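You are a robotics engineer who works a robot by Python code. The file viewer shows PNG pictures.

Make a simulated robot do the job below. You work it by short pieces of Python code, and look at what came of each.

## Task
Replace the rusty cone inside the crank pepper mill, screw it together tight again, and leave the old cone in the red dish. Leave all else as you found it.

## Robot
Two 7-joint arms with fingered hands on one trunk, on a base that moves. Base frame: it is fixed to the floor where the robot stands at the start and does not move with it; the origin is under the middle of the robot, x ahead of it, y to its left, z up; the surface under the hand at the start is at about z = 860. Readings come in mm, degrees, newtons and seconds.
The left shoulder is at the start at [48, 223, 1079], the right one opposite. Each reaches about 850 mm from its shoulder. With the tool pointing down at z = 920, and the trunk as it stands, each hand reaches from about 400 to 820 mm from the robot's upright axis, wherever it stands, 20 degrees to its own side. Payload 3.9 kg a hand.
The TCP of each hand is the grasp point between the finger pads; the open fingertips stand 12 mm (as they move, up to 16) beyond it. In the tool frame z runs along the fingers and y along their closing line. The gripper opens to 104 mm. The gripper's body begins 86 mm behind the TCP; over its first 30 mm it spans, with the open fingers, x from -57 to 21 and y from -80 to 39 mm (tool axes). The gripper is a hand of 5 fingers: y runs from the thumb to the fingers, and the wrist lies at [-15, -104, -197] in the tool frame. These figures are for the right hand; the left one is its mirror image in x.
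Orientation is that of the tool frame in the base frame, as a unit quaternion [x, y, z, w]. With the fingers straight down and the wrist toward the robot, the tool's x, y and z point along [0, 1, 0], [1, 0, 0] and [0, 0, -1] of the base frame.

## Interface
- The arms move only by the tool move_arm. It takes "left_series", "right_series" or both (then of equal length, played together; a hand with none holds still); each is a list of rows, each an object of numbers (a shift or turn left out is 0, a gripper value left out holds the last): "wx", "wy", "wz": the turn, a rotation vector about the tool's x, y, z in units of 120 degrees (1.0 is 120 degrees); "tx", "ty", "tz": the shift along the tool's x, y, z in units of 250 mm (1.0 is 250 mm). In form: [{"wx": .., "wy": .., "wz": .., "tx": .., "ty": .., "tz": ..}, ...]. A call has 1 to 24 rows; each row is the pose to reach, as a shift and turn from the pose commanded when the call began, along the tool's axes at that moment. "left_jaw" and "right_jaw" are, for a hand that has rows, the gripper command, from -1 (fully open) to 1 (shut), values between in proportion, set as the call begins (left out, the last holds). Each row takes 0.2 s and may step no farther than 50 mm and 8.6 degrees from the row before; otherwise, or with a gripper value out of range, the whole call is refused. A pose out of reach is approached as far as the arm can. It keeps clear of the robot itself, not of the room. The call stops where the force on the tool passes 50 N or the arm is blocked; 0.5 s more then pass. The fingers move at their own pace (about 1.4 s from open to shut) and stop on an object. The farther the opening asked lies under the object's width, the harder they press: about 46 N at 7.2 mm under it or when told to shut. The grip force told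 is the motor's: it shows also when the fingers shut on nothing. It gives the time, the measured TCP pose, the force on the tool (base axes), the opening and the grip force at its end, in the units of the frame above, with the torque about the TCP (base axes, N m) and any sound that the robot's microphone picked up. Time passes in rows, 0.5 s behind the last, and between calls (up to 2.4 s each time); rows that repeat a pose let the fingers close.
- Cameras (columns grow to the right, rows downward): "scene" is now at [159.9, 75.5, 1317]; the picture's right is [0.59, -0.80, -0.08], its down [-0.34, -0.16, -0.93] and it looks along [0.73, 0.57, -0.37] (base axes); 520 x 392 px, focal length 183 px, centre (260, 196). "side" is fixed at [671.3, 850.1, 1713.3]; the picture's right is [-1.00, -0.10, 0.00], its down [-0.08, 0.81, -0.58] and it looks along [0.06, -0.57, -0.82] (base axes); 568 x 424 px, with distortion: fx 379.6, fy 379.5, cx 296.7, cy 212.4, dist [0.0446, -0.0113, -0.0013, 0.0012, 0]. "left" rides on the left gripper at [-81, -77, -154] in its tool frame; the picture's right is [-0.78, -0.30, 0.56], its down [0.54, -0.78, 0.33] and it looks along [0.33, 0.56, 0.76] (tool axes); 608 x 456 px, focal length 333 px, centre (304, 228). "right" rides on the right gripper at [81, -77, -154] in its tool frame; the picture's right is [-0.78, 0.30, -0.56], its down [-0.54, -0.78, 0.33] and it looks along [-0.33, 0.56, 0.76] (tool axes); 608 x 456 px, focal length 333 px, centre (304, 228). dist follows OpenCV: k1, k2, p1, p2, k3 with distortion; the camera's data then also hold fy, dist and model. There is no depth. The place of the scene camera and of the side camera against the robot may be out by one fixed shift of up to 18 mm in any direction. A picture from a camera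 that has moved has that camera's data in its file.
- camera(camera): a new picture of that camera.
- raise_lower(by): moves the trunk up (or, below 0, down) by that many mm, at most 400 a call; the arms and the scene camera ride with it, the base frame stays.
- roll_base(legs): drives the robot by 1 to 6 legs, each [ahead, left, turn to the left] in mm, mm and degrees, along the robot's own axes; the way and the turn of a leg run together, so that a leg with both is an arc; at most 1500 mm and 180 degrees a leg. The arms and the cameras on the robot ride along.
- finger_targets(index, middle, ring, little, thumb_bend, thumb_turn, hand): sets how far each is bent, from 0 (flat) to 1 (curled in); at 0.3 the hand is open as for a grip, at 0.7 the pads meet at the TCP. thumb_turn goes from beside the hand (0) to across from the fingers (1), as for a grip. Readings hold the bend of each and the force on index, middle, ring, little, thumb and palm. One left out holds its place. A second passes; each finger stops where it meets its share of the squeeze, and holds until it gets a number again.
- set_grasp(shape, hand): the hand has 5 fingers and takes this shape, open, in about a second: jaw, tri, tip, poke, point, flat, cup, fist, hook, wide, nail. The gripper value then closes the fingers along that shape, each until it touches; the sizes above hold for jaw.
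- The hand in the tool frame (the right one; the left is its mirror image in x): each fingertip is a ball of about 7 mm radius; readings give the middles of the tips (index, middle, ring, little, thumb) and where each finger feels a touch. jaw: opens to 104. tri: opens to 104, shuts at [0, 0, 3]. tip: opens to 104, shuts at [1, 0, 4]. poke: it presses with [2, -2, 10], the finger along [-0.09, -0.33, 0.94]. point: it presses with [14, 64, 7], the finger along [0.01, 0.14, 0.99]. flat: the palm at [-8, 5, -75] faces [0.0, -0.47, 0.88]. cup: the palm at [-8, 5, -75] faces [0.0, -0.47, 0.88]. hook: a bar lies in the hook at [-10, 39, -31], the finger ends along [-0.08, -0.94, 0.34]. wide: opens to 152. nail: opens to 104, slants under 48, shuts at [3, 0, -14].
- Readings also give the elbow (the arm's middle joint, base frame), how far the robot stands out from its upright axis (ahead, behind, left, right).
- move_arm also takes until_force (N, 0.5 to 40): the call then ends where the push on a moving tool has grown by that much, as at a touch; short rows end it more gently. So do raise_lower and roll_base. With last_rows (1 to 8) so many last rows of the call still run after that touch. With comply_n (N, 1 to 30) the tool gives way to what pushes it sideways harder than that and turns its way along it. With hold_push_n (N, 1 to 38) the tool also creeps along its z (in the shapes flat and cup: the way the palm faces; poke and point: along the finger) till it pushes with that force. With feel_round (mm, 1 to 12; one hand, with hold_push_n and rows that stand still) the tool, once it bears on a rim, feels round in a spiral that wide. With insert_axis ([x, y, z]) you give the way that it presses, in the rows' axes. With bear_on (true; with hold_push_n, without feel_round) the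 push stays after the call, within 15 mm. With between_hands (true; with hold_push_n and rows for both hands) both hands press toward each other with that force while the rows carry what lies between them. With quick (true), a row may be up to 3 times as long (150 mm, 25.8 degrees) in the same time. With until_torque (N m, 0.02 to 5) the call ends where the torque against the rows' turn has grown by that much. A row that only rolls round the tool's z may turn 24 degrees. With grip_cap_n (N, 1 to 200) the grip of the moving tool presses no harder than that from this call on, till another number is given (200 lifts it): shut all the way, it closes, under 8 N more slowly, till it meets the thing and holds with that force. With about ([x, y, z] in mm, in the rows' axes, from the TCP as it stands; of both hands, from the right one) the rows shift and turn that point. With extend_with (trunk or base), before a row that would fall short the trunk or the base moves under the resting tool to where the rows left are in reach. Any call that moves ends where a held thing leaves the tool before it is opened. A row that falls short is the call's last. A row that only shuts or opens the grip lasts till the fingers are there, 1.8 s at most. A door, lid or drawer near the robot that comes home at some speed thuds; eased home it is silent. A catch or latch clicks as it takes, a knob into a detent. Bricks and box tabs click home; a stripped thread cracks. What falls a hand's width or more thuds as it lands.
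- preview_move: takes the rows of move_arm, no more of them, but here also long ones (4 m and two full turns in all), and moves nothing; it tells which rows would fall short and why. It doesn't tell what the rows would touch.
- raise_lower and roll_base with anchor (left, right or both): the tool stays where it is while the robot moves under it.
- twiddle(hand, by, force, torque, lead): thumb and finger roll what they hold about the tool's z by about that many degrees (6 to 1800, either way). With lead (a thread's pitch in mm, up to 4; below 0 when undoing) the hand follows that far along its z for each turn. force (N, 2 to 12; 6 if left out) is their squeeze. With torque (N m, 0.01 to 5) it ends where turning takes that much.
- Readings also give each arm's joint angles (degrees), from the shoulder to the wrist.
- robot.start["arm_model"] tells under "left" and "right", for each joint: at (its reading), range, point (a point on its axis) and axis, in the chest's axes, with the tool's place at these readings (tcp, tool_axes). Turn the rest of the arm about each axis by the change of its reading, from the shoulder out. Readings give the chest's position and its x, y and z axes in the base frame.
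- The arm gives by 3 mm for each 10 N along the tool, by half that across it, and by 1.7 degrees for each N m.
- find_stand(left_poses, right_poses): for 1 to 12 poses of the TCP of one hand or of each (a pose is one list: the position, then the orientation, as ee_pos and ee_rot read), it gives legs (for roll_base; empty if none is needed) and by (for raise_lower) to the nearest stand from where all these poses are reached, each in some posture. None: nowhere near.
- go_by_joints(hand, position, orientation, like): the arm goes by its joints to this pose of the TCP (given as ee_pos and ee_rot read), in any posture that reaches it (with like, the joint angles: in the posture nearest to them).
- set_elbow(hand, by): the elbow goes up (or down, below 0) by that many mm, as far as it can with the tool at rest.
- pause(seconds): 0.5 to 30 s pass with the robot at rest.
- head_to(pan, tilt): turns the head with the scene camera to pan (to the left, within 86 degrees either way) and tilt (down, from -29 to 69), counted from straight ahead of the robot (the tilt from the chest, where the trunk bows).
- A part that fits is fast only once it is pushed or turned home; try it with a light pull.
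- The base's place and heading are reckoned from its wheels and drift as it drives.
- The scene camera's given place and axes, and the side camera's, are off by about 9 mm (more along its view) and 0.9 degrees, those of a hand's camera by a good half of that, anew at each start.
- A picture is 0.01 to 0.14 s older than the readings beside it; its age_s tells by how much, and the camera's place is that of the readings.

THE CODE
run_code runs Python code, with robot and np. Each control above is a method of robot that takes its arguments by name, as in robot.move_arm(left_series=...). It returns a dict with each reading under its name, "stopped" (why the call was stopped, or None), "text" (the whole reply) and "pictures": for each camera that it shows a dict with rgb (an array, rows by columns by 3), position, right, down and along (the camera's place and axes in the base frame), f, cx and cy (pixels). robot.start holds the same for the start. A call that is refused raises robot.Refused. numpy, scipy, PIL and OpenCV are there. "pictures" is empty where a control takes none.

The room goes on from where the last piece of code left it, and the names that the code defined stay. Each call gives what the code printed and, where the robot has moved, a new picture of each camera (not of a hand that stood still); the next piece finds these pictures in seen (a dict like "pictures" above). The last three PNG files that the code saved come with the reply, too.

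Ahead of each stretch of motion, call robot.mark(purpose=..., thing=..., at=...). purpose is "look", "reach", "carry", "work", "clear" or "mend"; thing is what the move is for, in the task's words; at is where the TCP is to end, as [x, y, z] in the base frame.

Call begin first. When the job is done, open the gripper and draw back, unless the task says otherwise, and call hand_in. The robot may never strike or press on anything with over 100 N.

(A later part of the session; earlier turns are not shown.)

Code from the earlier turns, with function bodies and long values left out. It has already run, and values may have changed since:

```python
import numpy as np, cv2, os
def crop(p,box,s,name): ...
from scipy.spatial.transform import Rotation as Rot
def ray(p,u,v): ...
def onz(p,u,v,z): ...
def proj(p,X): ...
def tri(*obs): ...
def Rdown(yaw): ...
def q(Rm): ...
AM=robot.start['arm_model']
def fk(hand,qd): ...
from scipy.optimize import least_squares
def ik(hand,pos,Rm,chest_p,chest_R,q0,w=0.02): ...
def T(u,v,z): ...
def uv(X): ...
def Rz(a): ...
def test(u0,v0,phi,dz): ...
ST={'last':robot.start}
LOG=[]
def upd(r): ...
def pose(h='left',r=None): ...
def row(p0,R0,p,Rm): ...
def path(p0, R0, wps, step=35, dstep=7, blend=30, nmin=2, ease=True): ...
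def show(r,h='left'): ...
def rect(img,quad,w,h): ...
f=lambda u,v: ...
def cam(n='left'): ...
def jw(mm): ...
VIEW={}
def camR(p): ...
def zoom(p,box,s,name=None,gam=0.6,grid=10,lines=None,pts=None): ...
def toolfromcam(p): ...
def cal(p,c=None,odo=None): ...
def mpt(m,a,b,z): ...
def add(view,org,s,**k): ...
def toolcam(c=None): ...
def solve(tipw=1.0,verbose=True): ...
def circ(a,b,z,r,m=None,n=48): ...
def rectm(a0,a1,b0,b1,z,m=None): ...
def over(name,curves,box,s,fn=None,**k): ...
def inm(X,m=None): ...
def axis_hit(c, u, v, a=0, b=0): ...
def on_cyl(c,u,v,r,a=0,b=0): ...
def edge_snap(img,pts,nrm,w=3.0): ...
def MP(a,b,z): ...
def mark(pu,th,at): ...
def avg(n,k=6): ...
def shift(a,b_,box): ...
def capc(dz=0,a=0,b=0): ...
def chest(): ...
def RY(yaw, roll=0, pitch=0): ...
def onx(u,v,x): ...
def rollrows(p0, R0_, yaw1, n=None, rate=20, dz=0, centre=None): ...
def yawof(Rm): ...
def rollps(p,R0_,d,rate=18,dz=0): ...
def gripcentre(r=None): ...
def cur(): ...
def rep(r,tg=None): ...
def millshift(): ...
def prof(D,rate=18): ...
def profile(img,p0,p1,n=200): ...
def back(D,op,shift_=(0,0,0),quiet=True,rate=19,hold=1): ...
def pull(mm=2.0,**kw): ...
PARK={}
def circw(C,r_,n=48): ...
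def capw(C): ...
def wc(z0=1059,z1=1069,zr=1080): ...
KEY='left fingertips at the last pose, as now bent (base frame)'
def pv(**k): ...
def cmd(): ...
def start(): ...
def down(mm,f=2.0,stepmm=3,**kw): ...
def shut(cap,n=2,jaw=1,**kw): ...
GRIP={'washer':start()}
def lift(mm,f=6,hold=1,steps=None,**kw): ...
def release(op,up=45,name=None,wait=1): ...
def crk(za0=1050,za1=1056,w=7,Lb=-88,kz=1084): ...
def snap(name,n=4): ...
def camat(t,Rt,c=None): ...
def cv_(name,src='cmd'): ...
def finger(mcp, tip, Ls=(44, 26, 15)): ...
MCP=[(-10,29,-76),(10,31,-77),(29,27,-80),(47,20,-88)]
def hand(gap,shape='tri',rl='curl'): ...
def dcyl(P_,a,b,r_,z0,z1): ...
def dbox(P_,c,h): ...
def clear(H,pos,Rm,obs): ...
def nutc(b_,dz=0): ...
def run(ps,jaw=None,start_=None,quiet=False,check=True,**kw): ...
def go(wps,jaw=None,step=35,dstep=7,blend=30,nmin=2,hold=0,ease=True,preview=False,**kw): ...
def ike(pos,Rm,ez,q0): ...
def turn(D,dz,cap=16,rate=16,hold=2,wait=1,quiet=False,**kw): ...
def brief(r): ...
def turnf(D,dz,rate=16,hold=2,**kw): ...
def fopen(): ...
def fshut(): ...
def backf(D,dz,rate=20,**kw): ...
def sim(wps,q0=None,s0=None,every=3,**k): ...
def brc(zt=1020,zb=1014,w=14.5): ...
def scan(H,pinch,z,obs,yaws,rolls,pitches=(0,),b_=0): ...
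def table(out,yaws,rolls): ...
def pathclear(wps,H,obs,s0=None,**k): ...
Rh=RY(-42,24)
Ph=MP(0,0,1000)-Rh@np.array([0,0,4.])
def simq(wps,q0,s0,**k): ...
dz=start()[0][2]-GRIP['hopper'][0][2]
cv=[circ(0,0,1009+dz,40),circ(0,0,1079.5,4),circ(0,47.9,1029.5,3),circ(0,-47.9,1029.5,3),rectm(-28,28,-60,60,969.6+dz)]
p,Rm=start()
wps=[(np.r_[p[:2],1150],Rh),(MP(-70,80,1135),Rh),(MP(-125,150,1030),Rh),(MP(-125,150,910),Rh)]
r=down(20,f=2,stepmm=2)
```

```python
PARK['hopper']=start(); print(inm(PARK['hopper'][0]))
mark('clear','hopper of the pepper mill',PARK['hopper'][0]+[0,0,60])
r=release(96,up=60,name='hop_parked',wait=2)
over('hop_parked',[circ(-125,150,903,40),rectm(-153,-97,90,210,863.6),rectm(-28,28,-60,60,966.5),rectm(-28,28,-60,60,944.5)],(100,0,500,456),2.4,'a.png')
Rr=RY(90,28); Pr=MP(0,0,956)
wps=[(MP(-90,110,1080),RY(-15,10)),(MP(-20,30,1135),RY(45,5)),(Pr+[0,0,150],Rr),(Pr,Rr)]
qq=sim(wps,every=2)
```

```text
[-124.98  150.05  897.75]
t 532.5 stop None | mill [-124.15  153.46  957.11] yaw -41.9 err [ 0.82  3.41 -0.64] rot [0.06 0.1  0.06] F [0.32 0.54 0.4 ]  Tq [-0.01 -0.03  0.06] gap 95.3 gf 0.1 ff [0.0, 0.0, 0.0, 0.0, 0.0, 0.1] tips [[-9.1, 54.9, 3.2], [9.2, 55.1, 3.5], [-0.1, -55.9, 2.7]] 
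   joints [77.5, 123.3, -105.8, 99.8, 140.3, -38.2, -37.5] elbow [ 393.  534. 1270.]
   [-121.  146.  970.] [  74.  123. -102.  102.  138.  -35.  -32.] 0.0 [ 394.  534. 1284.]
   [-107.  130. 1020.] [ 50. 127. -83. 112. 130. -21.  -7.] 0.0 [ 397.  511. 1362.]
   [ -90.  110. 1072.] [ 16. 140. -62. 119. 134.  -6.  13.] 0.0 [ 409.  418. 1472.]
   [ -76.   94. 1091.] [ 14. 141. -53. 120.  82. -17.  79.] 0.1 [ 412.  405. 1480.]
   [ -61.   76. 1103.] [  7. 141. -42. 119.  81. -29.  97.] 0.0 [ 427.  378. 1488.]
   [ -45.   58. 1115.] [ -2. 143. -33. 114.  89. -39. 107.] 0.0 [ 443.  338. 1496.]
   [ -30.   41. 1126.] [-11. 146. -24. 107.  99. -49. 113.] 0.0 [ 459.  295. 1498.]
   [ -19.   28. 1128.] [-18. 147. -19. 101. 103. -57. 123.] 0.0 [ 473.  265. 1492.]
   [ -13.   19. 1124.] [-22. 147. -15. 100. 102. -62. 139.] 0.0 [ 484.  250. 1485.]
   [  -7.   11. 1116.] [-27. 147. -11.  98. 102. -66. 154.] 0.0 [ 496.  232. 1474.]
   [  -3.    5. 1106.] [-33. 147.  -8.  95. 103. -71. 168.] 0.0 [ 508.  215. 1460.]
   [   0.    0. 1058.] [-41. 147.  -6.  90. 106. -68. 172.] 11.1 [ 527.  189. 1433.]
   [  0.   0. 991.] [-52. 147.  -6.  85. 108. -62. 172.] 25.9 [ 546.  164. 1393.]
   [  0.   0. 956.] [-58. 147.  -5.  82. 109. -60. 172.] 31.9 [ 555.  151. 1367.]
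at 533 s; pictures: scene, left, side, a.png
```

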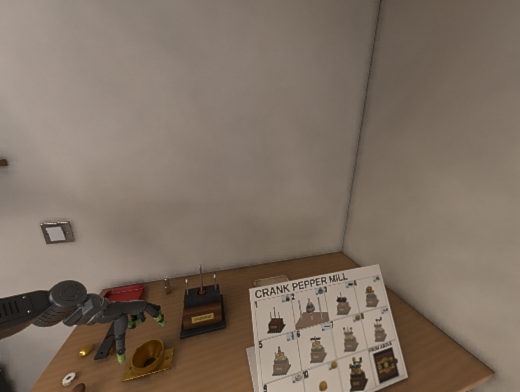

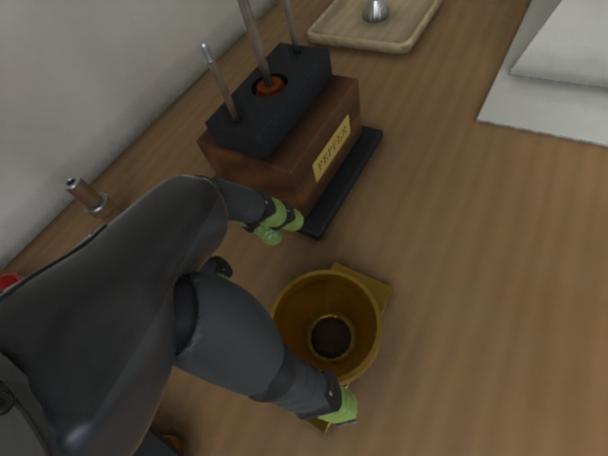

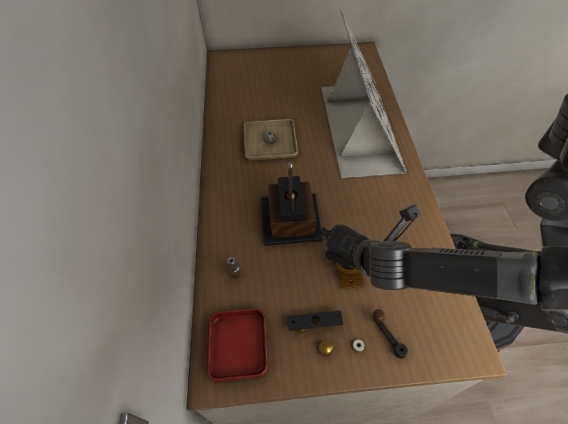

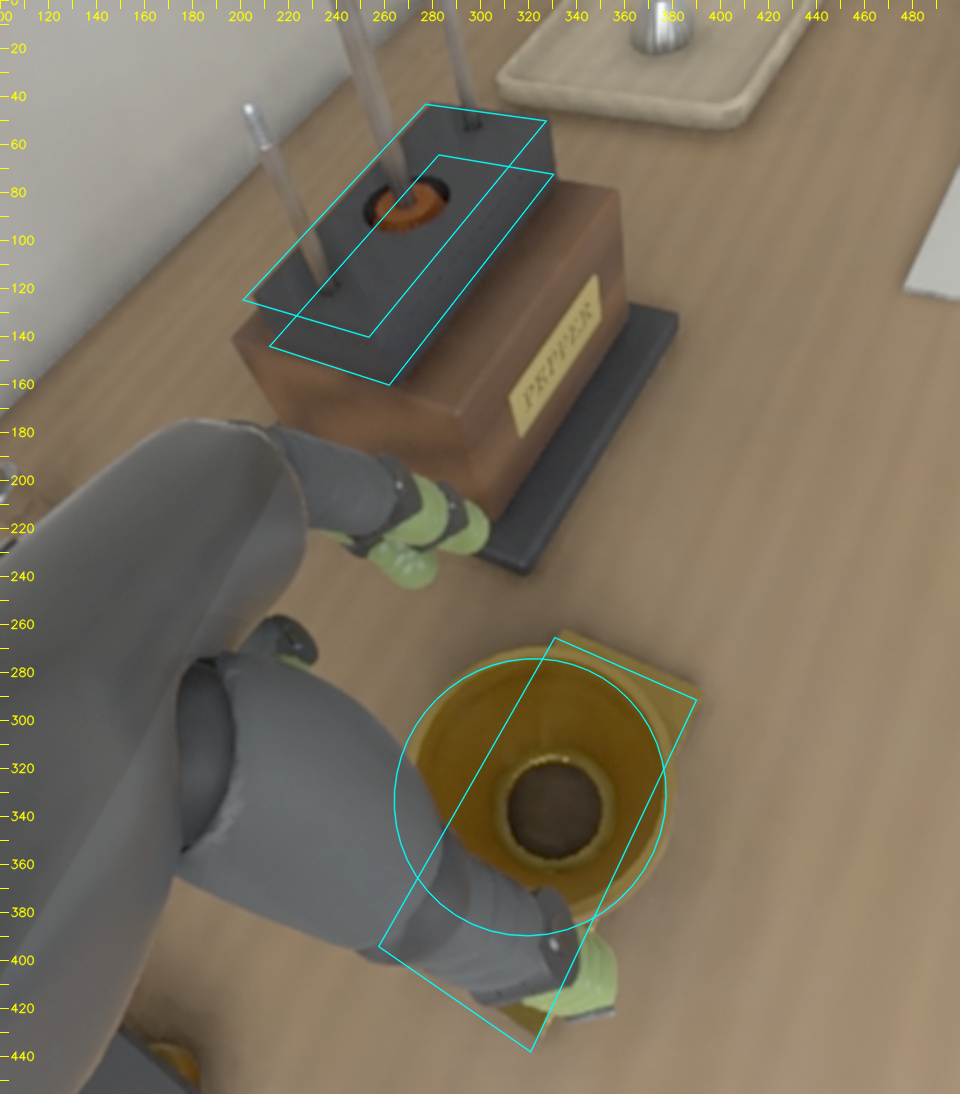

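```python
cp,cR=chest(); rg=np.array(AM['left']['range'])
def sols(pos,Rm,n=60,seed=0):
    rs=np.random.RandomState(seed); out=[]
    for i in range(n):
        q0=rg[:,0]+rs.rand(7)*(rg[:,1]-rg[:,0])
        q,e,pts=ik('left',pos,Rm,cp,cR,q0,w=0.002)
        if e<1 and not any(np.abs(q-o[0]).max()<12 for o in out): out.append((q,pts))
    out.sort(key=lambda o:(o[0][5]>0,o[1][3][2]))
    for q,pts in out: print(q.round(0),'margin',np.minimum(q-rg[:,0],rg[:,1]-q).min().round(0),'elbow',uv(pts[3]).round(0),'wrist',uv(pts[5]).round(0))
    return out
print(uv(MP(0,0,956)))
o=sols(Pr,Rr)
print('yaw -90'); o=sols(Pr,RY(-90,28))
```

```text
[786.82 140.05 956.  ]
[  30.   17.   20.   89.  -44. -111.  107.] margin 4.0 elbow [449. 164. 979.] wrist [ 682.   34. 1123.]
[ 43.  -4.  47.  89. -73. -88.  92.] margin 19.0 elbow [ 401.   45. 1011.] wrist [ 682.   34. 1123.]
[ 58. -13.  68.  89. -90. -69.  90.] margin 10.0 elbow [ 388.  -19. 1075.] wrist [ 682.   34. 1123.]
[  68.  -16.   81.   89. -101.  -59.   91.] margin 7.0 elbow [ 389.  -43. 1121.] wrist [ 682.   34. 1123.]
[  57.   67.  -67.   89.   43. -112.  168.] margin 3.0 elbow [ 575.  314. 1168.] wrist [ 682.   34. 1123.]
[110.   1. 140.  89. 164. -31. 150.] margin 0.0 elbow [ 468.   -4. 1334.] wrist [ 682.   34. 1123.]
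[113.   6. 147.  89. 148. -33. 161.] margin 0.0 elbow [ 484.   19. 1352.] wrist [ 682.   34. 1123.]
[ 32.  12.  26.  89. 128. 106. -78.] margin 9.0 elbow [436. 135. 979.] wrist [ 682.   34. 1123.]
[ 28.  23.  14.  89. 144. 115. -68.] margin 0.0 elbow [464. 191. 984.] wrist [ 682.   34. 1123.]
[ 47.  -7.  52.  89. 103.  83. -89.] margin 16.0 elbow [ 396.   27. 1025.] wrist [ 682.   34. 1123.]
[ 63. -15.  75.  89.  84.  64. -90.] margin 8.0 elbow [ 388.  -33. 1099.] wrist [ 682.   34. 1123.]
[  48.   65.  -53.   89. -144.  115.  -16.] margin 0.0 elbow [ 568.  314. 1144.] wrist [ 682.   34. 1123.]
[  58.   67.  -68.   89. -136.  111.  -11.] margin 4.0 elbow [ 575.  314. 1171.] wrist [ 682.   34. 1123.]
[  77.   68.  -94.   89. -127.  106.   -6.] margin 9.0 elbow [ 583.  308. 1208.] wrist [ 682.   34. 1123.]
[ 113.   58. -147.   89. -107.   88.    4.] margin 0.0 elbow [ 587.  264. 1296.] wrist [ 682.   34. 1123.]
[ -65.  123.   30.   89. -105.   86.    4.] margin 1.0 elbow [ 586.  258. 1303.] wrist [ 682.   34. 1123.]
[106.  -3. 134.  89.  -1.  30. -42.] margin 13.0 elbow [ 455.  -21. 1315.] wrist [ 682.   34. 1123.]
[113.   6. 147.  89. -32.  33. -19.] margin 0.0 elbow [ 484.   19. 1352.] wrist [ 682.   34. 1123.]
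[-57. 147.  -3.  89. -80.  60.   5.] margin 0.0 elbow [ 554.  152. 1371.] wrist [ 682.   34. 1123.]
yaw -90
at 533 s; pictures: none, as the robot has not moved
```

```python
from scipy.optimize import minimize
def best(pos,Rm,q0,dzt=0):
    c=cp+[0,0,dzt]; pc=cR.T@(np.array(pos)-c);Rc=cR.T@Rm
    def f(x):
        p,R_,_=fk('left',x); m=np.minimum(x-rg[:,0],rg[:,1]-x)
        return np.r_[p-pc,Rot.from_matrix(R_@Rc.T).as_rotvec()*300,0.003*np.maximum(25-m,0)**2]
    s=least_squares(f,np.array(q0,float)); x=s.x; p,R_,pts=fk('left',x)
    return x,np.minimum(x-rg[:,0],rg[:,1]-x).min(),np.linalg.norm(s.fun[:6]),uv(cR@pts[3]+c)
for dzt in (0,-100,-200):
  for yaw,roll in [(90,28),(90,22),(80,28),(80,22),(72,25),(80,40),(65,40)]:
    s='dz %4d yaw %d roll %d: '%(dzt,yaw,roll)
    for z in (956,1100):
        x,m,e,el=best(MP(0,0,z),RY(yaw,roll),[57,67,-67,89,43,-112,168],dzt)
        s+=' | %s m %.0f e %.0f el %s'%(x.round(0).astype(int),m,e,el.round(0).astype(int))
    print(s)
```

```text
dz    0 yaw 90 roll 28:  | [  56   67  -65   89   42 -112  168] m 3 e 0 el [ 574  314 1165] | [ 126   66 -133   93   69 -110  170] m 2 e 0 el [ 575  313 1314]
dz    0 yaw 90 roll 22:  | [  72   67  -84   85   54 -108  167] m 5 e 0 el [ 582  306 1197] | [ 127   64 -135   88   75 -109  164] m 6 e 0 el [ 574  306 1323]
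dz    0 yaw 80 roll 28:  | [  53   71  -64   95   40 -107  162] m 8 e 0 el [ 569  337 1172] | [ 128   71 -132   99   62 -107  162] m 8 e 0 el [ 570  339 1304]
dz    0 yaw 80 roll 22:  | [  72   71  -86   91   51 -103  161] m 11 e 0 el [ 578  326 1203] | [ 129   69 -134   94   68 -107  157] m 8 e 0 el [ 571  330 1313]
dz    0 yaw 72 roll 25:  | [  60   75  -74   97   43 -100  157] m 15 e 0 el [ 569  349 1193] | [ 130   74 -132  101   60 -105  152] m 10 e 0 el [ 565  355 1296]
dz    0 yaw 80 roll 40:  | [  24   63  -30  101   15 -111  160] m 4 e 0 el [ 540  347 1101] | [ 109   77 -111  107   47 -112  169] m 3 e 0 el [ 570  354 1263]
dz    0 yaw 65 roll 40:  | [  8  67 -17 108  14 -98 152] m 17 e 0 el [ 524  389 1112] | [ 123   85 -124  114   41 -101  157] m 14 e 0 el [ 550  396 1257]
dz -100 yaw 90 roll 28:  | [ 110   69 -119   93   63 -110  171] m 1 e 0 el [ 581  314 1178] | [ 142   60 -141   88   75 -115  161] m 0 e 0 el [ 558  310 1268]
dz -100 yaw 90 roll 22:  | [ 119   66 -130   88   72 -106  167] m 5 e 0 el [ 580  304 1200] | [ 142   58 -141   83   80 -115  156] m 0 e 0 el [ 557  301 1274]
dz -100 yaw 80 roll 28:  | [ 115   73 -124   99   59 -105  165] m 7 e 0 el [ 574  337 1179] | [ 145   66 -139   94   69 -113  154] m 2 e 0 el [ 556  336 1252]
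dz -100 yaw 80 roll 22:  | [ 120   70 -130   94   66 -104  160] m 11 e 0 el [ 575  328 1193] | [ 144   63 -139   89   74 -113  148] m 2 e 0 el [ 556  325 1261]
dz -100 yaw 72 roll 25:  | [ 120   75 -128  101   58 -102  156] m 13 e 0 el [ 569  352 1180] | [ 146   69 -137   96   66 -111  144] m 4 e 0 el [ 555  350 1241]
dz -100 yaw 80 roll 40:  | [  71   77  -75  106   38 -113  167] m 2 e 0 el [ 569  355 1114] | [ 144   70 -137  104   58 -113  163] m 2 e 0 el [ 558  352 1232]
dz -100 yaw 65 roll 40:  | [  46   84  -50  113   33 -101  156] m 14 e 0 el [ 549  396 1114] | [ 145   81 -132  111   49 -108  146] m 7 e 0 el [ 549  392 1188]
dz -200 yaw 90 roll 28:  | [ 136   63 -138   91   73 -113  165] m 2 e 0 el [ 566  313 1145] | [ 151   52 -144   78   80 -118  150] m -3 e 0 el [ 534  294 1219]
dz -200 yaw 90 roll 22:  | [ 136   61 -139   86   78 -112  160] m 3 e 0 el [ 566  305 1151] | [ 150   50 -144   71   84 -118  144] m -3 e 0 el [ 534  281 1223]
dz -200 yaw 80 roll 28:  | [ 138   69 -136   97   66 -111  157] m 4 e 0 el [ 563  339 1130] | [ 154   57 -142   84   74 -116  143] m -1 e 0 el [ 536  320 1205]
dz -200 yaw 80 roll 22:  | [ 138   66 -137   92   71 -111  152] m 4 e 0 el [ 563  329 1139] | [ 153   54 -142   78   79 -116  138] m -1 e 0 el [ 535  307 1213]
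dz -200 yaw 72 roll 25:  | [ 140   72 -135   99   64 -109  148] m 6 e 0 el [ 560  354 1119] | [ 156   59 -140   85   73 -114  134] m 1 e 0 el [ 537  333 1196]
dz -200 yaw 80 roll 40:  | [ 135   73 -133  106   54 -112  166] m 3 e 0 el [ 563  354 1108] | [ 156   62 -141   95   65 -115  153] m -0 e 0 el [ 539  341 1186]
dz -200 yaw 65 roll 40:  | [-17 104  19 113  52 -99 157] m 15 e 0 el [ 542  394 1115] | [ 158   72 -133  102   56 -112  138] m 3 e 0 el [ 543  377 1141]
at 533 s; pictures: none, as the robot has not moved
```

```python
seen_=set()
for l in LOG:
    if 'left_ee_rot' not in l: continue
    Rm=Rot.from_quat(l['left_ee_rot']).as_matrix(); y=yawof(Rm); p=inm(l['left_ee_pos'])
    key=(round(y/10),round(p[0]/30),round(p[1]/30),round(p[2]/40))
    if y>35 and key not in seen_:
        seen_.add(key); print(round(l['time']),p.round(0),round(y),l['left_joint angles'],uv(l['left_elbow']).round(0))
def pv(wps,s0=None):
    s0=s0 or start()
    t=robot.preview_move(left_series=[row(*s0,*x) for x in wps])['text']; print(t.split('\nleft fingertips')[0][:900]); print('--')
for yaw,roll in [(80,23),(72,25),(90,25)]:
    Rr=RY(yaw,roll)
    pv([(MP(-110,140,1030),RY(-42,15)),(MP(-20,60,1120),RY(-30,0)),(MP(0,20,1120),RY(20,0)),(MP(0,0,1105),RY(50,12)),(MP(0,0,1095),Rr),(MP(0,0,1020),Rr),(MP(0,0,956),Rr),(MP(0,0,1105),Rr),(MP(45,185,1050),Rr),(MP(45,185,872),Rr)])
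print(uv(fk('left',ST['last']['left_joint angles'])[2][1]@cR.T+cp))
```

```text
69 [ -20.   -1. 1079.] 90 [123.8, 59.4, -134.6, 73.0, 90.8, -113.1, 146.7] [ 581.  275. 1321.]
72 [  -0.   -2. 1116.] 50 [135.3, 69.5, -133.5, 88.9, 70.5, -105.3, 112.5] [ 566.  338. 1314.]
109 [  -1.   -1. 1080.] 65 [106.5, 70.0, -103.4, 83.1, 65.1, -115.3, 123.4] [ 583.  318. 1267.]
117 [  -0.   -1. 1083.] 45 [108.8, 75.7, -103.9, 92.4, 59.4, -107.6, 108.1] [ 573.  351. 1262.]
124 [  -1.   -0. 1082.] 45 [112.5, 75.7, -107.7, 92.7, 60.4, -107.1, 108.1] [ 572.  352. 1262.]
162 [-40. 345. 888.] 35 [124.1, 134.1, -119.7, 95.3, 34.6, -68.7, 63.0] [ 359.  524. 1106.]
166 [-42. 345. 918.] 35 [121.0, 133.5, -114.7, 98.2, 37.3, -72.1, 62.3] [ 356.  529. 1116.]
222 [  -0.   48. 1036.] 54 [53.7, 78.8, -46.1, 93.4, 48.5, -113.5, 109.3] [ 563.  375. 1193.]
341 [  -2.  -48. 1037.] 40 [-43.1, 126.6, 17.8, 90.0, 83.1, -75.9, 118.9] [ 564.  273. 1372.]
485 [-27. 286. 900.] 90 [13.1, 99.7, -54.5, 81.7, 77.6, -75.8, 137.2] [ 528.  433. 1287.]
490 [-26. 288. 924.] 90 [13.8, 102.8, -54.1, 83.2, 79.5, -76.7, 135.8] [ 523.  433. 1297.]
Traceback (most recent call last):
  File "code109", line 14, in <module>
    pv([(MP(-110,140,1030),RY(-42,15)),(MP(-20,60,1120),RY(-30,0)),(MP(0,20,1120),RY(20,0)),(MP(0,0,1105),RY(50,12)),(MP(0,0,1095),Rr),(MP(0,0,1020),Rr),(MP(0,0,956),Rr),(MP(0,0,1105),Rr),(MP(45,185,1050),Rr),(MP(45,185,872),Rr)])
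    ~~^^^^^^^^^^^^^^^^^^^^^^^^^^^^^^^^^^^^^^^^^^^^^^^^^^^^^^^^^^^^^^^^^^^^^^^^^^^^^^^^^^^^^^^^^^^^^^^^^^^^^^^^^^^^^^^^^^^^^^^^^^^^^^^^^^^^^^^^^^^^^^^^^^^^^^^^^^^^^^^^^^^^^^^^^^^^^^^^^^^^^^^^^^^^^^^^^^^^^^^^^^^^^^^^^^^^^^^^^^^^^^^^
  File "code109", line 10, in pv
    s0=s0 or start()
             ~~~~~^^
  File "code45", line 10, in start
    c,Rc=cmd(); return c+OFF,Rc
         ~~~^^
  File "code45", line 3, in cmd
    c=np.mean([pv(tx=0.0),pv(wz=1.5),pv(wx=1.5),pv(wy=1.5)],(0,1))
               ~~^^^^^^^^
TypeError: pv() got an unexpected keyword argument 'tx'
at 533 s; pictures: none, as the robot has not moved
```

```python
def pv(**k):
    r=robot.preview_move(left_series=[k]); return np.array(r[KEY]) if KEY in r else r['text']
print(inm(start()[0]))
def prevw(wps,s0=None):
    s0=s0 or start()
    t=robot.preview_move(left_series=[row(*s0,*x) for x in wps])['text']; print(t.split('\nleft fingertips')[0][:900]); print('--')
s0=start()
for yaw,roll in [(80,23),(72,25),(90,25)]:
    Rr=RY(yaw,roll)
    prevw([(MP(-110,140,1030),RY(-42,15)),(MP(-20,60,1120),RY(-30,0)),(MP(0,20,1120),RY(20,0)),(MP(0,0,1105),RY(50,12)),(MP(0,0,1095),Rr),(MP(0,0,1020),Rr),(MP(0,0,956),Rr),(MP(0,0,1105),Rr),(MP(45,185,1050),Rr),(MP(45,185,872),Rr)],s0)
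print(uv(fk('left',ST['last']['left_joint angles'])[2][1]@cR.T+cp))
```

```text
[-124.95  150.19  957.7 ]
every row is in reach
--
every row is in reach
--
every row is in reach
--
[ 264.49  235.68 1240.77]
at 533 s; pictures: scene, side
```

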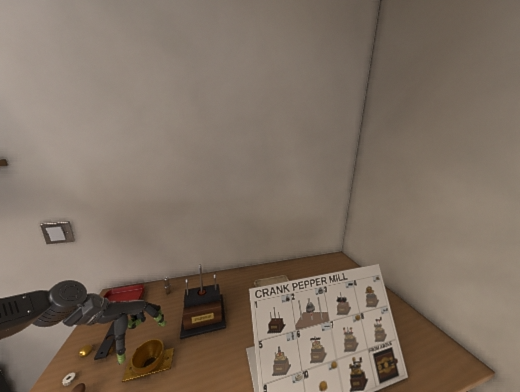

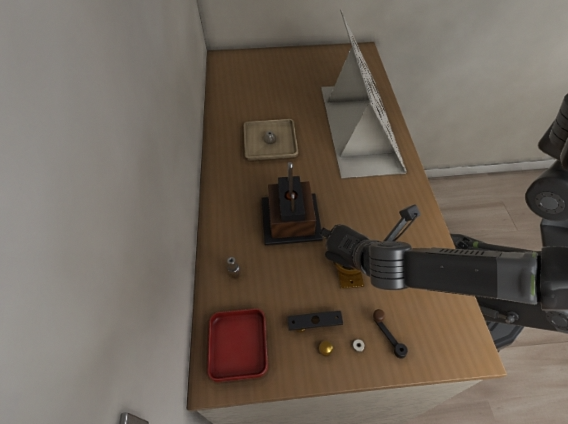

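```python
s0=start()
print(robot.preview_move(left_series=[row(*s0,MP(-110,140,1030),RY(-42,15))])['text'])
print(MCP)
yaws=[-135,-120,-105,-90,-75,-60,-45,-30,30,45,60,70,80,90,105]; rolls=[-65,-55,-45,-35,25,35,45,55,65]
H=hand(38,'tip')
out=scan(H,(0,0,4),954,['rod','rodL','rodR'],yaws,rolls); table(out,yaws,rolls)
```

```text
every row is in reach
left fingertips at the last pose, as now bent (base frame): [[648.0, 370.0, 1029.0], [657.0, 385.0, 1024.0], [619.0, 443.0, 1077.0], [624.0, 454.0, 1080.0], [557.0, 433.0, 1027.0]]
[(-10, 29, -76), (10, 31, -77), (29, 27, -80), (47, 20, -88)]
               -65         -55         -45         -35          25          35          45          55          65
 -135     -9 Lthu     -8 Lthu     -8 Lthu    -12 dlit     -9 Rmid    -11 Rind    -11 Rind     -8 Rind     -6 Rind 
 -120     -8 Lthu     -9 Lthu    -10 Lthu    -12 Lthu     -4 Rind     -9 Rind    -12 Rind    -10 Rind     -9 Rind 
 -105      0 Lthu     -1 Lthu     -2 dlit    -12 dlit     -7 Rind     -5 Rind     -3 Rind     -2 Rind     -1 Rind 
  -90      6 Rind      5 Rind     -2 dlit    -12 dlit      1 Rind      3 Rind      4 Rind      4 Rind      5 Rind 
  -75     -1 Rind     -1 Rind     -2 dlit    -12 dlit     -6 Lthu     -3 Lthu     -2 Lthu     -1 Lthu      0 Lthu 
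  -60     -8 Rind     -9 Rind    -10 Rind    -12 dlit    -16 Lthu    -12 Lthu    -10 Lthu     -9 Lthu     -8 Lthu 
  -45     -7 Rmid     -7 Rmid     -8 Rmid    -12 dlit    -14 Lthu    -10 Lthu     -8 Lthu     -8 Lthu     -9 Lthu 
  -30    -12 Rrin    -12 Rrin     -8 Rpal    -12 dlit     -4 Lthu     -4 Lthu     -0 Lthu      1 Lthu      2 Lthu 
   30      2 Rthu      1 Rthu     -2 dlit    -12 dlit    -10 Lpal    -12 Lpal     -8 Lmid     -8 Lmid     -9 Lmid 
   45     -9 Rthu     -8 Rthu     -8 Rthu    -12 dlit     -9 Lmid    -11 Lind    -11 Lind     -8 Lind     -6 Lind 
   60     -8 Rthu     -9 Rthu    -10 Rthu    -12 Rthu     -4 Lind     -9 Lind    -12 Lind    -10 Lind     -9 Lind 
   70     -3 Rthu     -3 Rthu     -4 Rthu    -12 dlit     -6 Lind     -8 Lind     -6 Lind     -4 Lind     -4 Lind 
   80      3 Rthu      2 Rthu     -2 dlit    -12 dlit     -5 Lind     -2 Lind     -1 Lind      0 Lind      1 Lind 
   90      6 Lind      5 Lind     -2 dlit    -12 dlit      1 Lind      3 Lind      4 Lind      4 Lind      5 Lind 
  105     -1 Lind     -1 Lind     -2 dlit    -12 dlit     -6 Rthu     -3 Rthu     -2 Rthu     -1 Rthu      0 Rthu
at 533 s; pictures: scene, side
```

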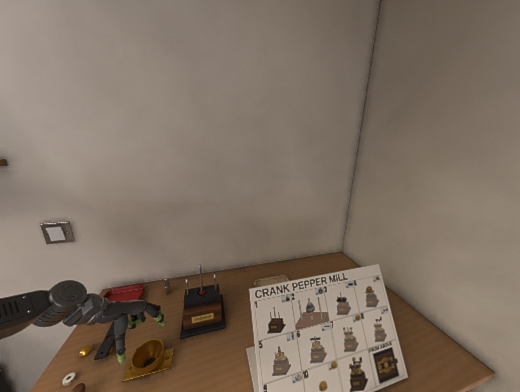

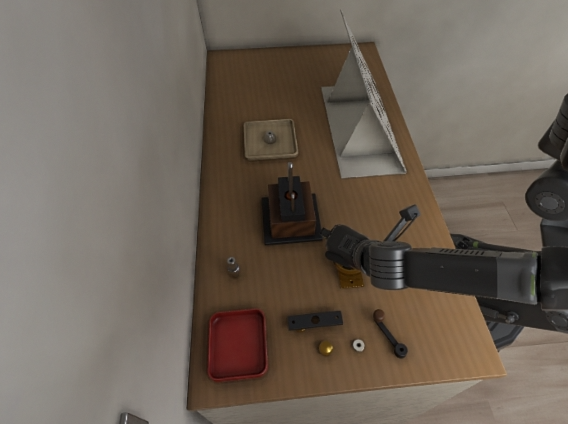

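```python
for yaw,roll in [(90,35),(90,45),(-90,-52)]:
    for z in (956,1100):
        print('yaw',yaw,'roll',roll,'z',z); o=sols(MP(0,0,z),RY(yaw,roll),n=40)
```

```text
. 1253.]
yaw 90 roll 45 z 956
[ 23.   9.  23.  96. -54. -96. 116.] margin 19.0 elbow [398. 160. 951.] wrist [ 638.   33. 1085.]
[ 34.  -8.  43.  96. -72. -77. 106.] margin 15.0 elbow [357.  65. 976.] wrist [ 638.   33. 1085.]
[  18.   37.   -4.   96.  -21. -115.  142.] margin 0.0 elbow [482. 278. 998.] wrist [ 638.   33. 1085.]
[ 51. -19.  67.  96. -89. -55. 102.] margin 4.0 elbow [ 342.  -16. 1045.] wrist [ 638.   33. 1085.]
[  65.   68.  -86.   96.   36. -109. -172.] margin 0.0 elbow [ 578.  314. 1182.] wrist [ 638.   33. 1085.]
[  77.   68. -101.   96.   41. -106. -168.] margin 4.0 elbow [ 583.  306. 1205.] wrist [ 638.   33. 1085.]
[ 99. -12. 131.  96. 164. -18. 172.] margin 0.0 elbow [ 419.  -52. 1276.] wrist [ 638.   33. 1085.]
[ -66.  128.   22.   96.   65.  -85. -153.] margin 0.0 elbow [ 586.  232. 1308.] wrist [ 638.   33. 1085.]
[ 18.  28.   5.  96. 147. 110. -49.] margin 5.0 elbow [452. 244. 972.] wrist [ 638.   33. 1085.]
[ 35.  -9.  44.  96. 107.  75. -74.] margin 14.0 elbow [355.  59. 979.] wrist [ 638.   33. 1085.]
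[ 18.  37.  -4.  96. 159. 115. -38.] margin 0.0 elbow [481. 278. 998.] wrist [ 638.   33. 1085.]
[ 55. -21.  72.  96.  88.  51. -77.] margin 2.0 elbow [ 342.  -29. 1063.] wrist [ 638.   33. 1085.]
[  70.   68.  -92.   96. -142.  108.   10.] margin 7.0 elbow [ 580.  311. 1192.] wrist [ 638.   33. 1085.]
[ 88. -19. 116.  96.  34.  20. -49.] margin 4.0 elbow [ 387.  -68. 1220.] wrist [ 638.   33. 1085.]
[ 97. -13. 128.  96.  -5.  17. -17.] margin 10.0 elbow [ 412.  -57. 1265.] wrist [ 638.   33. 1085.]
[ 109.   58. -147.   96. -121.   91.   24.] margin 0.0 elbow [ 589.  257. 1283.] wrist [ 638.   33. 1085.]
[103.  -8. 137.  96. -37.  21.   9.] margin 10.0 elbow [ 436.  -38. 1298.] wrist [ 638.   33. 1085.]
[ -66.  128.   22.   96. -115.   85.   27.] margin 0.0 elbow [ 586.  232. 1308.] wrist [ 638.   33. 1085.]
[109.  -0. 147.  96. -60.  28.  25.] margin 0.0 elbow [ 463.  -10. 1329.] wrist [ 638.   33. 1085.]
yaw 90 roll 45 z 1100
[  36.   18.   17.  103.  -55. -112.  100.] margin 3.0 elbow [ 470.  144. 1002.] wrist [ 638.   33. 1229.]
[ 46.  -2.  35. 103. -75. -90.  89.] margin 21.0 elbow [ 414.   39. 1025.] wrist [ 638.   33. 1229.]
[ 62. -17.  57. 103. -91. -67.  86.] margin 6.0 elbow [ 374.  -39. 1099.] wrist [ 638.   33. 1229.]
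[ -50.  115.   36.  103.   60. -107. -172.] margin 0.0 elbow [ 572.  313. 1324.] wrist [ 638.   33. 1229.]
[ -42.  121.   23.  103.   66. -100. -168.] margin 4.0 elbow [ 565.  297. 1358.] wrist [ 638.   33. 1229.]
[120. -14. 129. 103. 164. -24. 156.] margin 0.0 elbow [ 389.  -30. 1389.] wrist [ 638.   33. 1229.]
[125.  -9. 137. 103. 143. -28. 172.] margin 0.0 elbow [ 403.   -4. 1417.] wrist [ 638.   33. 1229.]
[ -36.  141.    1.  103.   82.  -80. -163.] margin 6.0 elbow [ 530.  229. 1433.] wrist [ 638.   33. 1229.]
[ 35.  22.  14. 103. 129. 115. -78.] margin 0.0 elbow [ 480.  161. 1004.] wrist [ 638.   33. 1229.]
[ 49.  -5.  39. 103. 102.  86. -92.] margin 18.0 elbow [ 406.   23. 1035.] wrist [ 638.   33. 1229.]
[ 68. -20.  65. 103.  83.  59. -93.] margin 3.0 elbow [ 366.  -57. 1132.] wrist [ 638.   33. 1229.]
[ 113.   71. -120.  103. -129.  115.    2.] margin 0.0 elbow [ 578.  326. 1279.] wrist [ 638.   33. 1229.]
[ 132.   64. -147.  103. -119.  106.    9.] margin 0.0 elbow [ 571.  310. 1332.] wrist [ 638.   33. 1229.]
[ -47.  117.   32.  103. -118.  105.    9.] margin 10.0 elbow [ 570.  310. 1334.] wrist [ 638.   33. 1229.]
[118. -15. 126. 103.  -8.  24. -31.] margin 8.0 elbow [ 384.  -38. 1378.] wrist [ 638.   33. 1229.]
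[126.  -8. 138. 103. -39.  28.  -7.] margin 9.0 elbow [ 405.   -1. 1419.] wrist [ 638.   33. 1229.]
[132.  -0. 147. 103. -58.  37.   7.] margin 0.0 elbow [ 428.   40. 1447.] wrist [ 638.   33. 1229.]
yaw -90 roll -52 z 956
[ -3.  25.  43. 108.  46. -64. -86.] margin 36.0 elbow [384. 329. 950.] wrist [ 639.  242. 1089.]
[-22.  46.  33. 108.  50. -43. -63.] margin 36.0 elbow [ 415.  438. 1031.] wrist [ 639.  242. 1089.]
[  55.   -3.   89.  108.    5.  -97. -148.] margin 18.0 elbow [ 431.   25. 1052.] wrist [ 639.  242. 1089.]
[-43.  65.  32. 108.  41. -25. -34.] margin 23.0 elbow [ 456.  480. 1134.] wrist [ 639.  242. 1089.]
[  77.    1.  108.  108.  -13.  -95. -172.] margin 0.0 elbow [ 476.   -2. 1160.] wrist [ 639.  242. 1089.]
[-61.  73.  40. 108.  25. -19.  -8.] margin 5.0 elbow [ 478.  479. 1188.] wrist [ 639.  242. 1089.]
[ 92.   7. 120. 108. -25. -89. 172.] margin 0.0 elbow [ 507.   14. 1238.] wrist [ 639.  242. 1089.]
[ 53.  99. -88. 108. -16. -18.  46.] margin 36.0 elbow [ 508.  455. 1261.] wrist [ 639.  242. 1089.]
[ 12. 102. -53. 108. -33. -21.  70.] margin 36.0 elbow [ 522.  431. 1295.] wrist [ 639.  242. 1089.]
[123.  34. 142. 108. -46. -64. 137.] margin 5.0 elbow [ 558.  167. 1371.] wrist [ 639.  242. 1089.]
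[   4.   19.   47.  108. -138.   70.   87.] margin 26.0 elbow [380. 284. 937.] wrist [ 639.  242. 1089.]
[  42.   -1.   78.  108. -164.   94.   46.] margin 0.0 elbow [409.  68. 998.] wrist [ 639.  242. 1089.]
[ 134.  114. -147.  108. -141.   24.  150.] margin 0.0 elbow [ 460.  481. 1144.] wrist [ 639.  242. 1089.]
[ 80.   2. 111. 108. 164.  94.   4.] margin 0.0 elbow [ 483.   -1. 1178.] wrist [ 639.  242. 1089.]
[  18.  101.  -58.  108.  150.   20. -114.] margin 14.0 elbow [ 520.  436. 1289.] wrist [ 639.  242. 1089.]
[103.  15. 129. 108. 147.  82. -20.] margin 17.0 elbow [ 529.   50. 1296.] wrist [ 639.  242. 1089.]
[169.  72. 142. 108. 137.  27. -92.] margin 1.0 elbow [ 535.  400. 1326.] wrist [ 639.  242. 1089.]
[-22. 113. -33. 108. 133.  32. -82.] margin 31.0 elbow [ 544.  372. 1346.] wrist [ 639.  242. 1089.]
[134.  46. 147. 108. 130.  52. -56.] margin 0.0 elbow [ 561.  248. 1382.] wrist [ 639.  242. 1089.]
yaw -90 roll -52 z 1100
[  28.   23.   50.  115.   33. -100.  -91.] margin 15.0 elbow [469. 205. 986.] wrist [ 639.  242. 1233.]
[  8.  40.  44. 115.  48. -83. -72.] margin 29.0 elbow [ 467.  333. 1001.] wrist [ 639.  242. 1233.]
[ -5.  49.  43. 115.  54. -72. -63.] margin 29.0 elbow [ 466.  394. 1036.] wrist [ 639.  242. 1233.]
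[-35.  65.  52. 115.  61. -52. -48.] margin 29.0 elbow [ 467.  469. 1130.] wrist [ 639.  242. 1233.]
[  73.    1.   79.  115.  -15. -109. -146.] margin 6.0 elbow [ 476.    2. 1149.] wrist [ 639.  242. 1233.]
[-65.  71.  71. 115.  62. -40. -39.] margin 1.0 elbow [ 468.  490. 1198.] wrist [ 639.  242. 1233.]
[ 100.    0.   99.  115.  -37.  -96. -172.] margin 0.0 elbow [ 479.   -8. 1293.] wrist [ 639.  242. 1233.]
[ 43. 112. -59. 115.  50. -17.  -9.] margin 29.0 elbow [ 470.  476. 1327.] wrist [ 639.  242. 1233.]
[ 32. 115. -52. 115.  38. -13.   7.] margin 29.0 elbow [ 471.  464. 1354.] wrist [ 639.  242. 1233.]
[ 26. 118. -49. 115.  25. -11.  22.] margin 29.0 elbow [ 472.  454. 1372.] wrist [ 639.  242. 1233.]
[120.   6. 112. 115. -49. -81. 172.] margin 0.0 elbow [ 480.   40. 1393.] wrist [ 639.  242. 1233.]
[ 13. 124. -45. 115. -20. -11.  74.] margin 23.0 elbow [ 473.  424. 1410.] wrist [ 639.  242. 1233.]
[   9.   39.   44.  115. -133.   84.  107.] margin 29.0 elbow [467. 327. 999.] wrist [ 639.  242. 1233.]
[  45.   12.   60.  115. -164.  109.   69.] margin 0.0 elbow [ 471.  106. 1021.] wrist [ 639.  242. 1233.]
[ 75.   1.  80. 115. 164. 109.  33.] margin 0.0 elbow [ 476.   -1. 1156.] wrist [ 639.  242. 1233.]
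[  99.  108.  -98.  115. -118.   35.  145.] margin 27.0 elbow [ 468.  493. 1226.] wrist [ 639.  242. 1233.]
[  61.  109.  -70.  115. -122.   24.  158.] margin 14.0 elbow [ 470.  487. 1290.] wrist [ 639.  242. 1233.]
[  31.  116.  -52.  115. -143.   13. -172.] margin 0.0 elbow [ 471.  463. 1356.] wrist [ 639.  242. 1233.]
[  22.  119.  -48.  115. -164.   11. -147.] margin 0.0 elbow [ 472.  448. 1381.] wrist [ 639.  242. 1233.]
[124.   8. 116. 115. 128.  77. -12.] margin 29.0 elbow [ 480.   59. 1414.] wrist [ 639.  242. 1233.]
[  1. 131. -43. 115. 129.  18. -68.] margin 16.0 elbow [ 475.  381. 1447.] wrist [ 639.  242. 1233.]
[170.  40. 136. 115. 120.  28. -50.] margin 0.0 elbow [ 476.  326. 1475.] wrist [ 639.  242. 1233.]
at 533 s; pictures: none, as the robot has not moved
```

```python
mark('reach','ring block of the pepper mill',MP(0,0,956))
r=upd(robot.set_grasp(shape='wide',hand='left')); rep(r); print(r['left_fingertips'],r['left_bend'])
```

```text
t 533.4 stop None | mill [-124.14  153.84  957.24] yaw -41.9 F [0.34 0.64 0.9 ]  Tq [ 0.   -0.07 -0.01] gap 150.4 gf 0.0 ff [0.0, 0.1, 0.0, 0.0, 0.0, 0.0] tips [[-6.3, 82.6, -13.7], [10.8, 81.6, -12.0], [0.1, -83.1, -15.3]] 
[[-6.3, 82.6, -13.7], [10.8, 81.6, -12.0], [28.7, 76.8, -13.4], [46.0, 70.2, -29.0], [0.1, -83.1, -15.3]] [0.14, 0.17, 0.18, 0.13, 0.0, 1.0]
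at 533 s; pictures: scene, left, side
```

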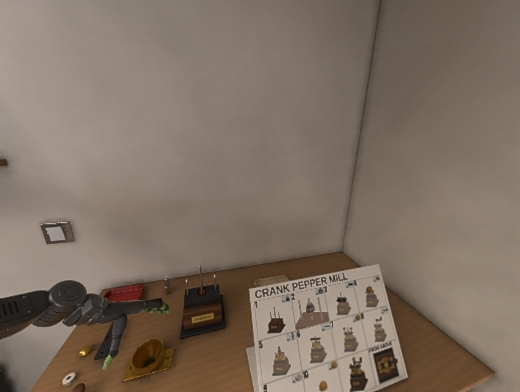

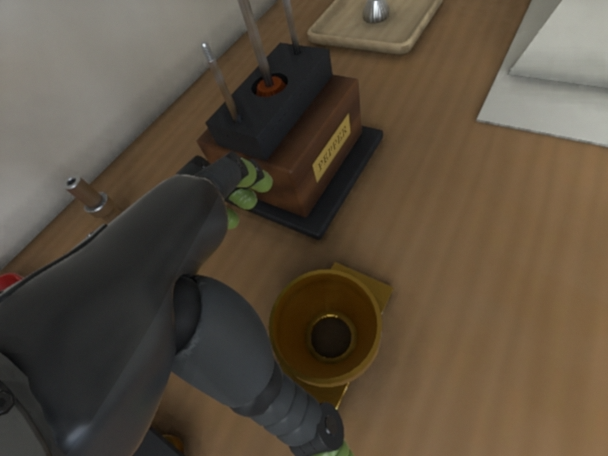

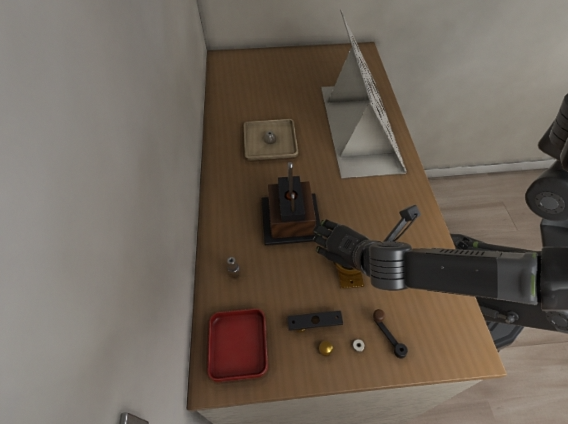

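```python
def handw(gap):
    h=gap/2+7.3; zt=np.interp(gap,[104,120,134,150],[3,-1.5,-7,-13.5]); k=np.interp(gap,[104,150],[0,1]); S_=[]
    def cap_(p,q_,r0,r1,n): 
        for t in np.linspace(0,1,8): S_.append((*(np.array(p)*(1-t)+np.array(q_)*t),r0*(1-t)+r1*t,n))
    tips=[(-6,h,zt),(11,h,zt+1.3),(28.5,h+1-6*k,zt-3+3*k),(44.5,h-2-10*k,zt-22+6*k)]
    for i in range(4):
        J=finger(MCP[i],tips[i],(44,26,15) if i<3 else (38,23,14))
        cap_(J[0],J[1],10.5,9.5,i);cap_(J[1],J[2],9.5,8.5,i);cap_(J[2],J[3],8.5,7,i)
    k=(h-28)
    T_=[(-2,-36,-110),(0,-43-.55*k,-50-.25*k),(0,-37-.85*k,-21+zt),(0,-h-.5,zt-1)]
    cap_(T_[0],T_[1],20,14,4);cap_(T_[1],T_[2],11,10,4);cap_(T_[2],T_[3],10,8,4)
    for x in np.linspace(-8,44,6):
        dz=-max(0,x-15)*.3
        cap_((x,20,-84+dz),(x*.8+3,-45,-125),14,17,5)
    cap_((15,-55,-135),(15,-104,-197),33,45,6)
    cap_((-81,-77,-154),(-88,-88,-169),20,24,7);cap_((-81,-85,-165),(0,-85,-165),7,7,7)
    return np.array(S_),np.array(tips+[(0,-h,zt-1)])
for yaw in (80,85,90):
  for roll in (22,26,30):
    for da in (0,-5):
        Rm=RY(yaw,roll); H1,t1=handw(118); H2,t2=handw(136)
        pos=MP(da,0,959)-Rm@np.array([0,0,-2.])
        c1=clear(H1,pos,Rm,['rod','rodL','rodR']); c2=clear(H2,pos,Rm,['rod','rodL','rodR'])
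        tp=np.array([inm(pos+Rm@x) for x in t1])
        print(yaw,roll,da,c1,c2[0],'a',tp[:,0].round(0),'z',tp[:,2].round(0))
snap('wide0'); tc=toolcam(); H2,t2=handw(150)
lines=[]
for s in H2[H2[:,4]<5]:
    c=proj(tc,s[:3]); d=(s[:3]-tc['position'])@tc['along']; rr=333*s[3]/d; t=np.linspace(0,2*np.pi,25); lines.append(c+rr*np.stack([np.cos(t),np.sin(t)],1))
zoom(VIEW['wide0'],(100,100,420,456),3,'a.png',lines=lines[::2]); 
```

```text
80 22 0 [(-10.9, 'rodL', 'index'), (9.8, 'rod', 'palm'), (10.2, 'rodR', 'thumb')] (-8.1, 'rodL', 'index') a [ 17.   2. -15. -37. -11.] z [960. 953. 949. 960. 959.]
80 22 -5 [(-7.0, 'rodL', 'index'), (13.3, 'rodR', 'thumb'), (14.1, 'rod', 'palm')] (-3.6, 'rodL', 'index') a [ 12.  -3. -20. -42. -16.] z [960. 953. 949. 960. 959.]
80 26 0 [(-8.0, 'rodL', 'index'), (10.2, 'rodR', 'thumb'), (15.2, 'rod', 'palm')] (-4.3, 'rodL', 'index') a [ 17.   3. -14. -37. -11.] z [961. 952. 947. 957. 959.]
80 26 -5 [(-4.2, 'rodL', 'index'), (13.3, 'rodR', 'thumb'), (19.7, 'rod', 'palm')] (-0.2, 'rodL', 'index') a [ 12.  -2. -19. -42. -16.] z [961. 952. 947. 957. 959.]
80 30 0 [(-5.7, 'rodL', 'index'), (10.2, 'rodR', 'thumb'), (20.6, 'rod', 'palm')] (-1.2, 'rodL', 'index') a [ 17.   3. -13. -37. -11.] z [961. 951. 946. 953. 959.]
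80 30 -5 [(-2.1, 'rodL', 'index'), (13.3, 'rodR', 'thumb'), (25.2, 'rod', 'palm')] (3.2, 'rodL', 'index') a [ 12.  -2. -18. -42. -16.] z [961. 951. 946. 953. 959.]
85 22 0 [(-7.5, 'rodL', 'index'), (8.4, 'rodR', 'thumb'), (9.8, 'rod', 'palm')] (-4.1, 'rodL', 'index') a [ 12.  -4. -21. -43.  -6.] z [960. 953. 949. 960. 959.]
85 22 -5 [(-3.0, 'rodL', 'index'), (10.5, 'rodR', 'thumb'), (14.3, 'rod', 'palm')] (0.3, 'rodL', 'index') a [  7.  -9. -26. -48. -11.] z [960. 953. 949. 960. 959.]
85 26 0 [(-4.8, 'rodL', 'index'), (8.4, 'rodR', 'thumb'), (15.2, 'rod', 'palm')] (-0.8, 'rodL', 'index') a [ 12.  -3. -20. -43.  -6.] z [961. 952. 947. 957. 959.]
85 26 -5 [(-0.8, 'rodL', 'index'), (10.5, 'rodR', 'thumb'), (19.9, 'rod', 'palm')] (3.8, 'rodL', 'index') a [  7.  -8. -25. -48. -11.] z [961. 952. 947. 957. 959.]
85 30 0 [(-2.3, 'rodL', 'index'), (8.4, 'rodR', 'thumb'), (20.6, 'rod', 'palm')] (2.5, 'rodL', 'index') a [ 11.  -3. -19. -43.  -6.] z [961. 951. 946. 953. 959.]
85 30 -5 [(0.8, 'rodL', 'index'), (10.5, 'rodR', 'thumb'), (25.3, 'rod', 'palm')] (7.0, 'rodL', 'index') a [  6.  -8. -24. -48. -11.] z [961. 951. 946. 953. 959.]
90 22 0 [(-3.7, 'rodL', 'index'), (7.8, 'rodR', 'thumb'), (9.8, 'rod', 'palm')] (-0.4, 'rodL', 'index') a [  6.  -9. -27. -48.   0.] z [960. 953. 949. 960. 959.]
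90 22 -5 [(0.8, 'rodL', 'index'), (8.4, 'rodR', 'thumb'), (14.5, 'rod', 'palm')] (4.5, 'rodL', 'index') a [  1. -14. -32. -53.  -5.] z [960. 953. 949. 960. 959.]
90 26 0 [(-1.2, 'rodL', 'index'), (7.8, 'rodR', 'thumb'), (15.2, 'rod', 'palm')] (3.1, 'rodL', 'index') a [  6.  -9. -26. -48.   0.] z [961. 952. 947. 957. 959.]
90 26 -5 [(2.6, 'rodL', 'index'), (8.4, 'rodR', 'thumb'), (20.0, 'rod', 'palm')] (8.0, 'rodL', 'index') a [  1. -14. -31. -53.  -5.] z [961. 952. 947. 957. 959.]
90 30 0 [(0.4, 'rodL', 'index'), (7.8, 'rodR', 'thumb'), (20.6, 'rod', 'palm')] (6.4, 'rodL', 'index') a [  6.  -8. -25. -48.   0.] z [961. 951. 946. 953. 959.]
90 30 -5 [(3.9, 'rodL', 'index'), (8.4, 'rodR', 'thumb'), (25.5, 'rod', 'palm')] (11.0, 'rodL', 'index') a [  1. -13. -30. -53.  -5.] z [961. 951. 946. 953. 959.]
at 533 s; pictures: scene, side, a.png
```

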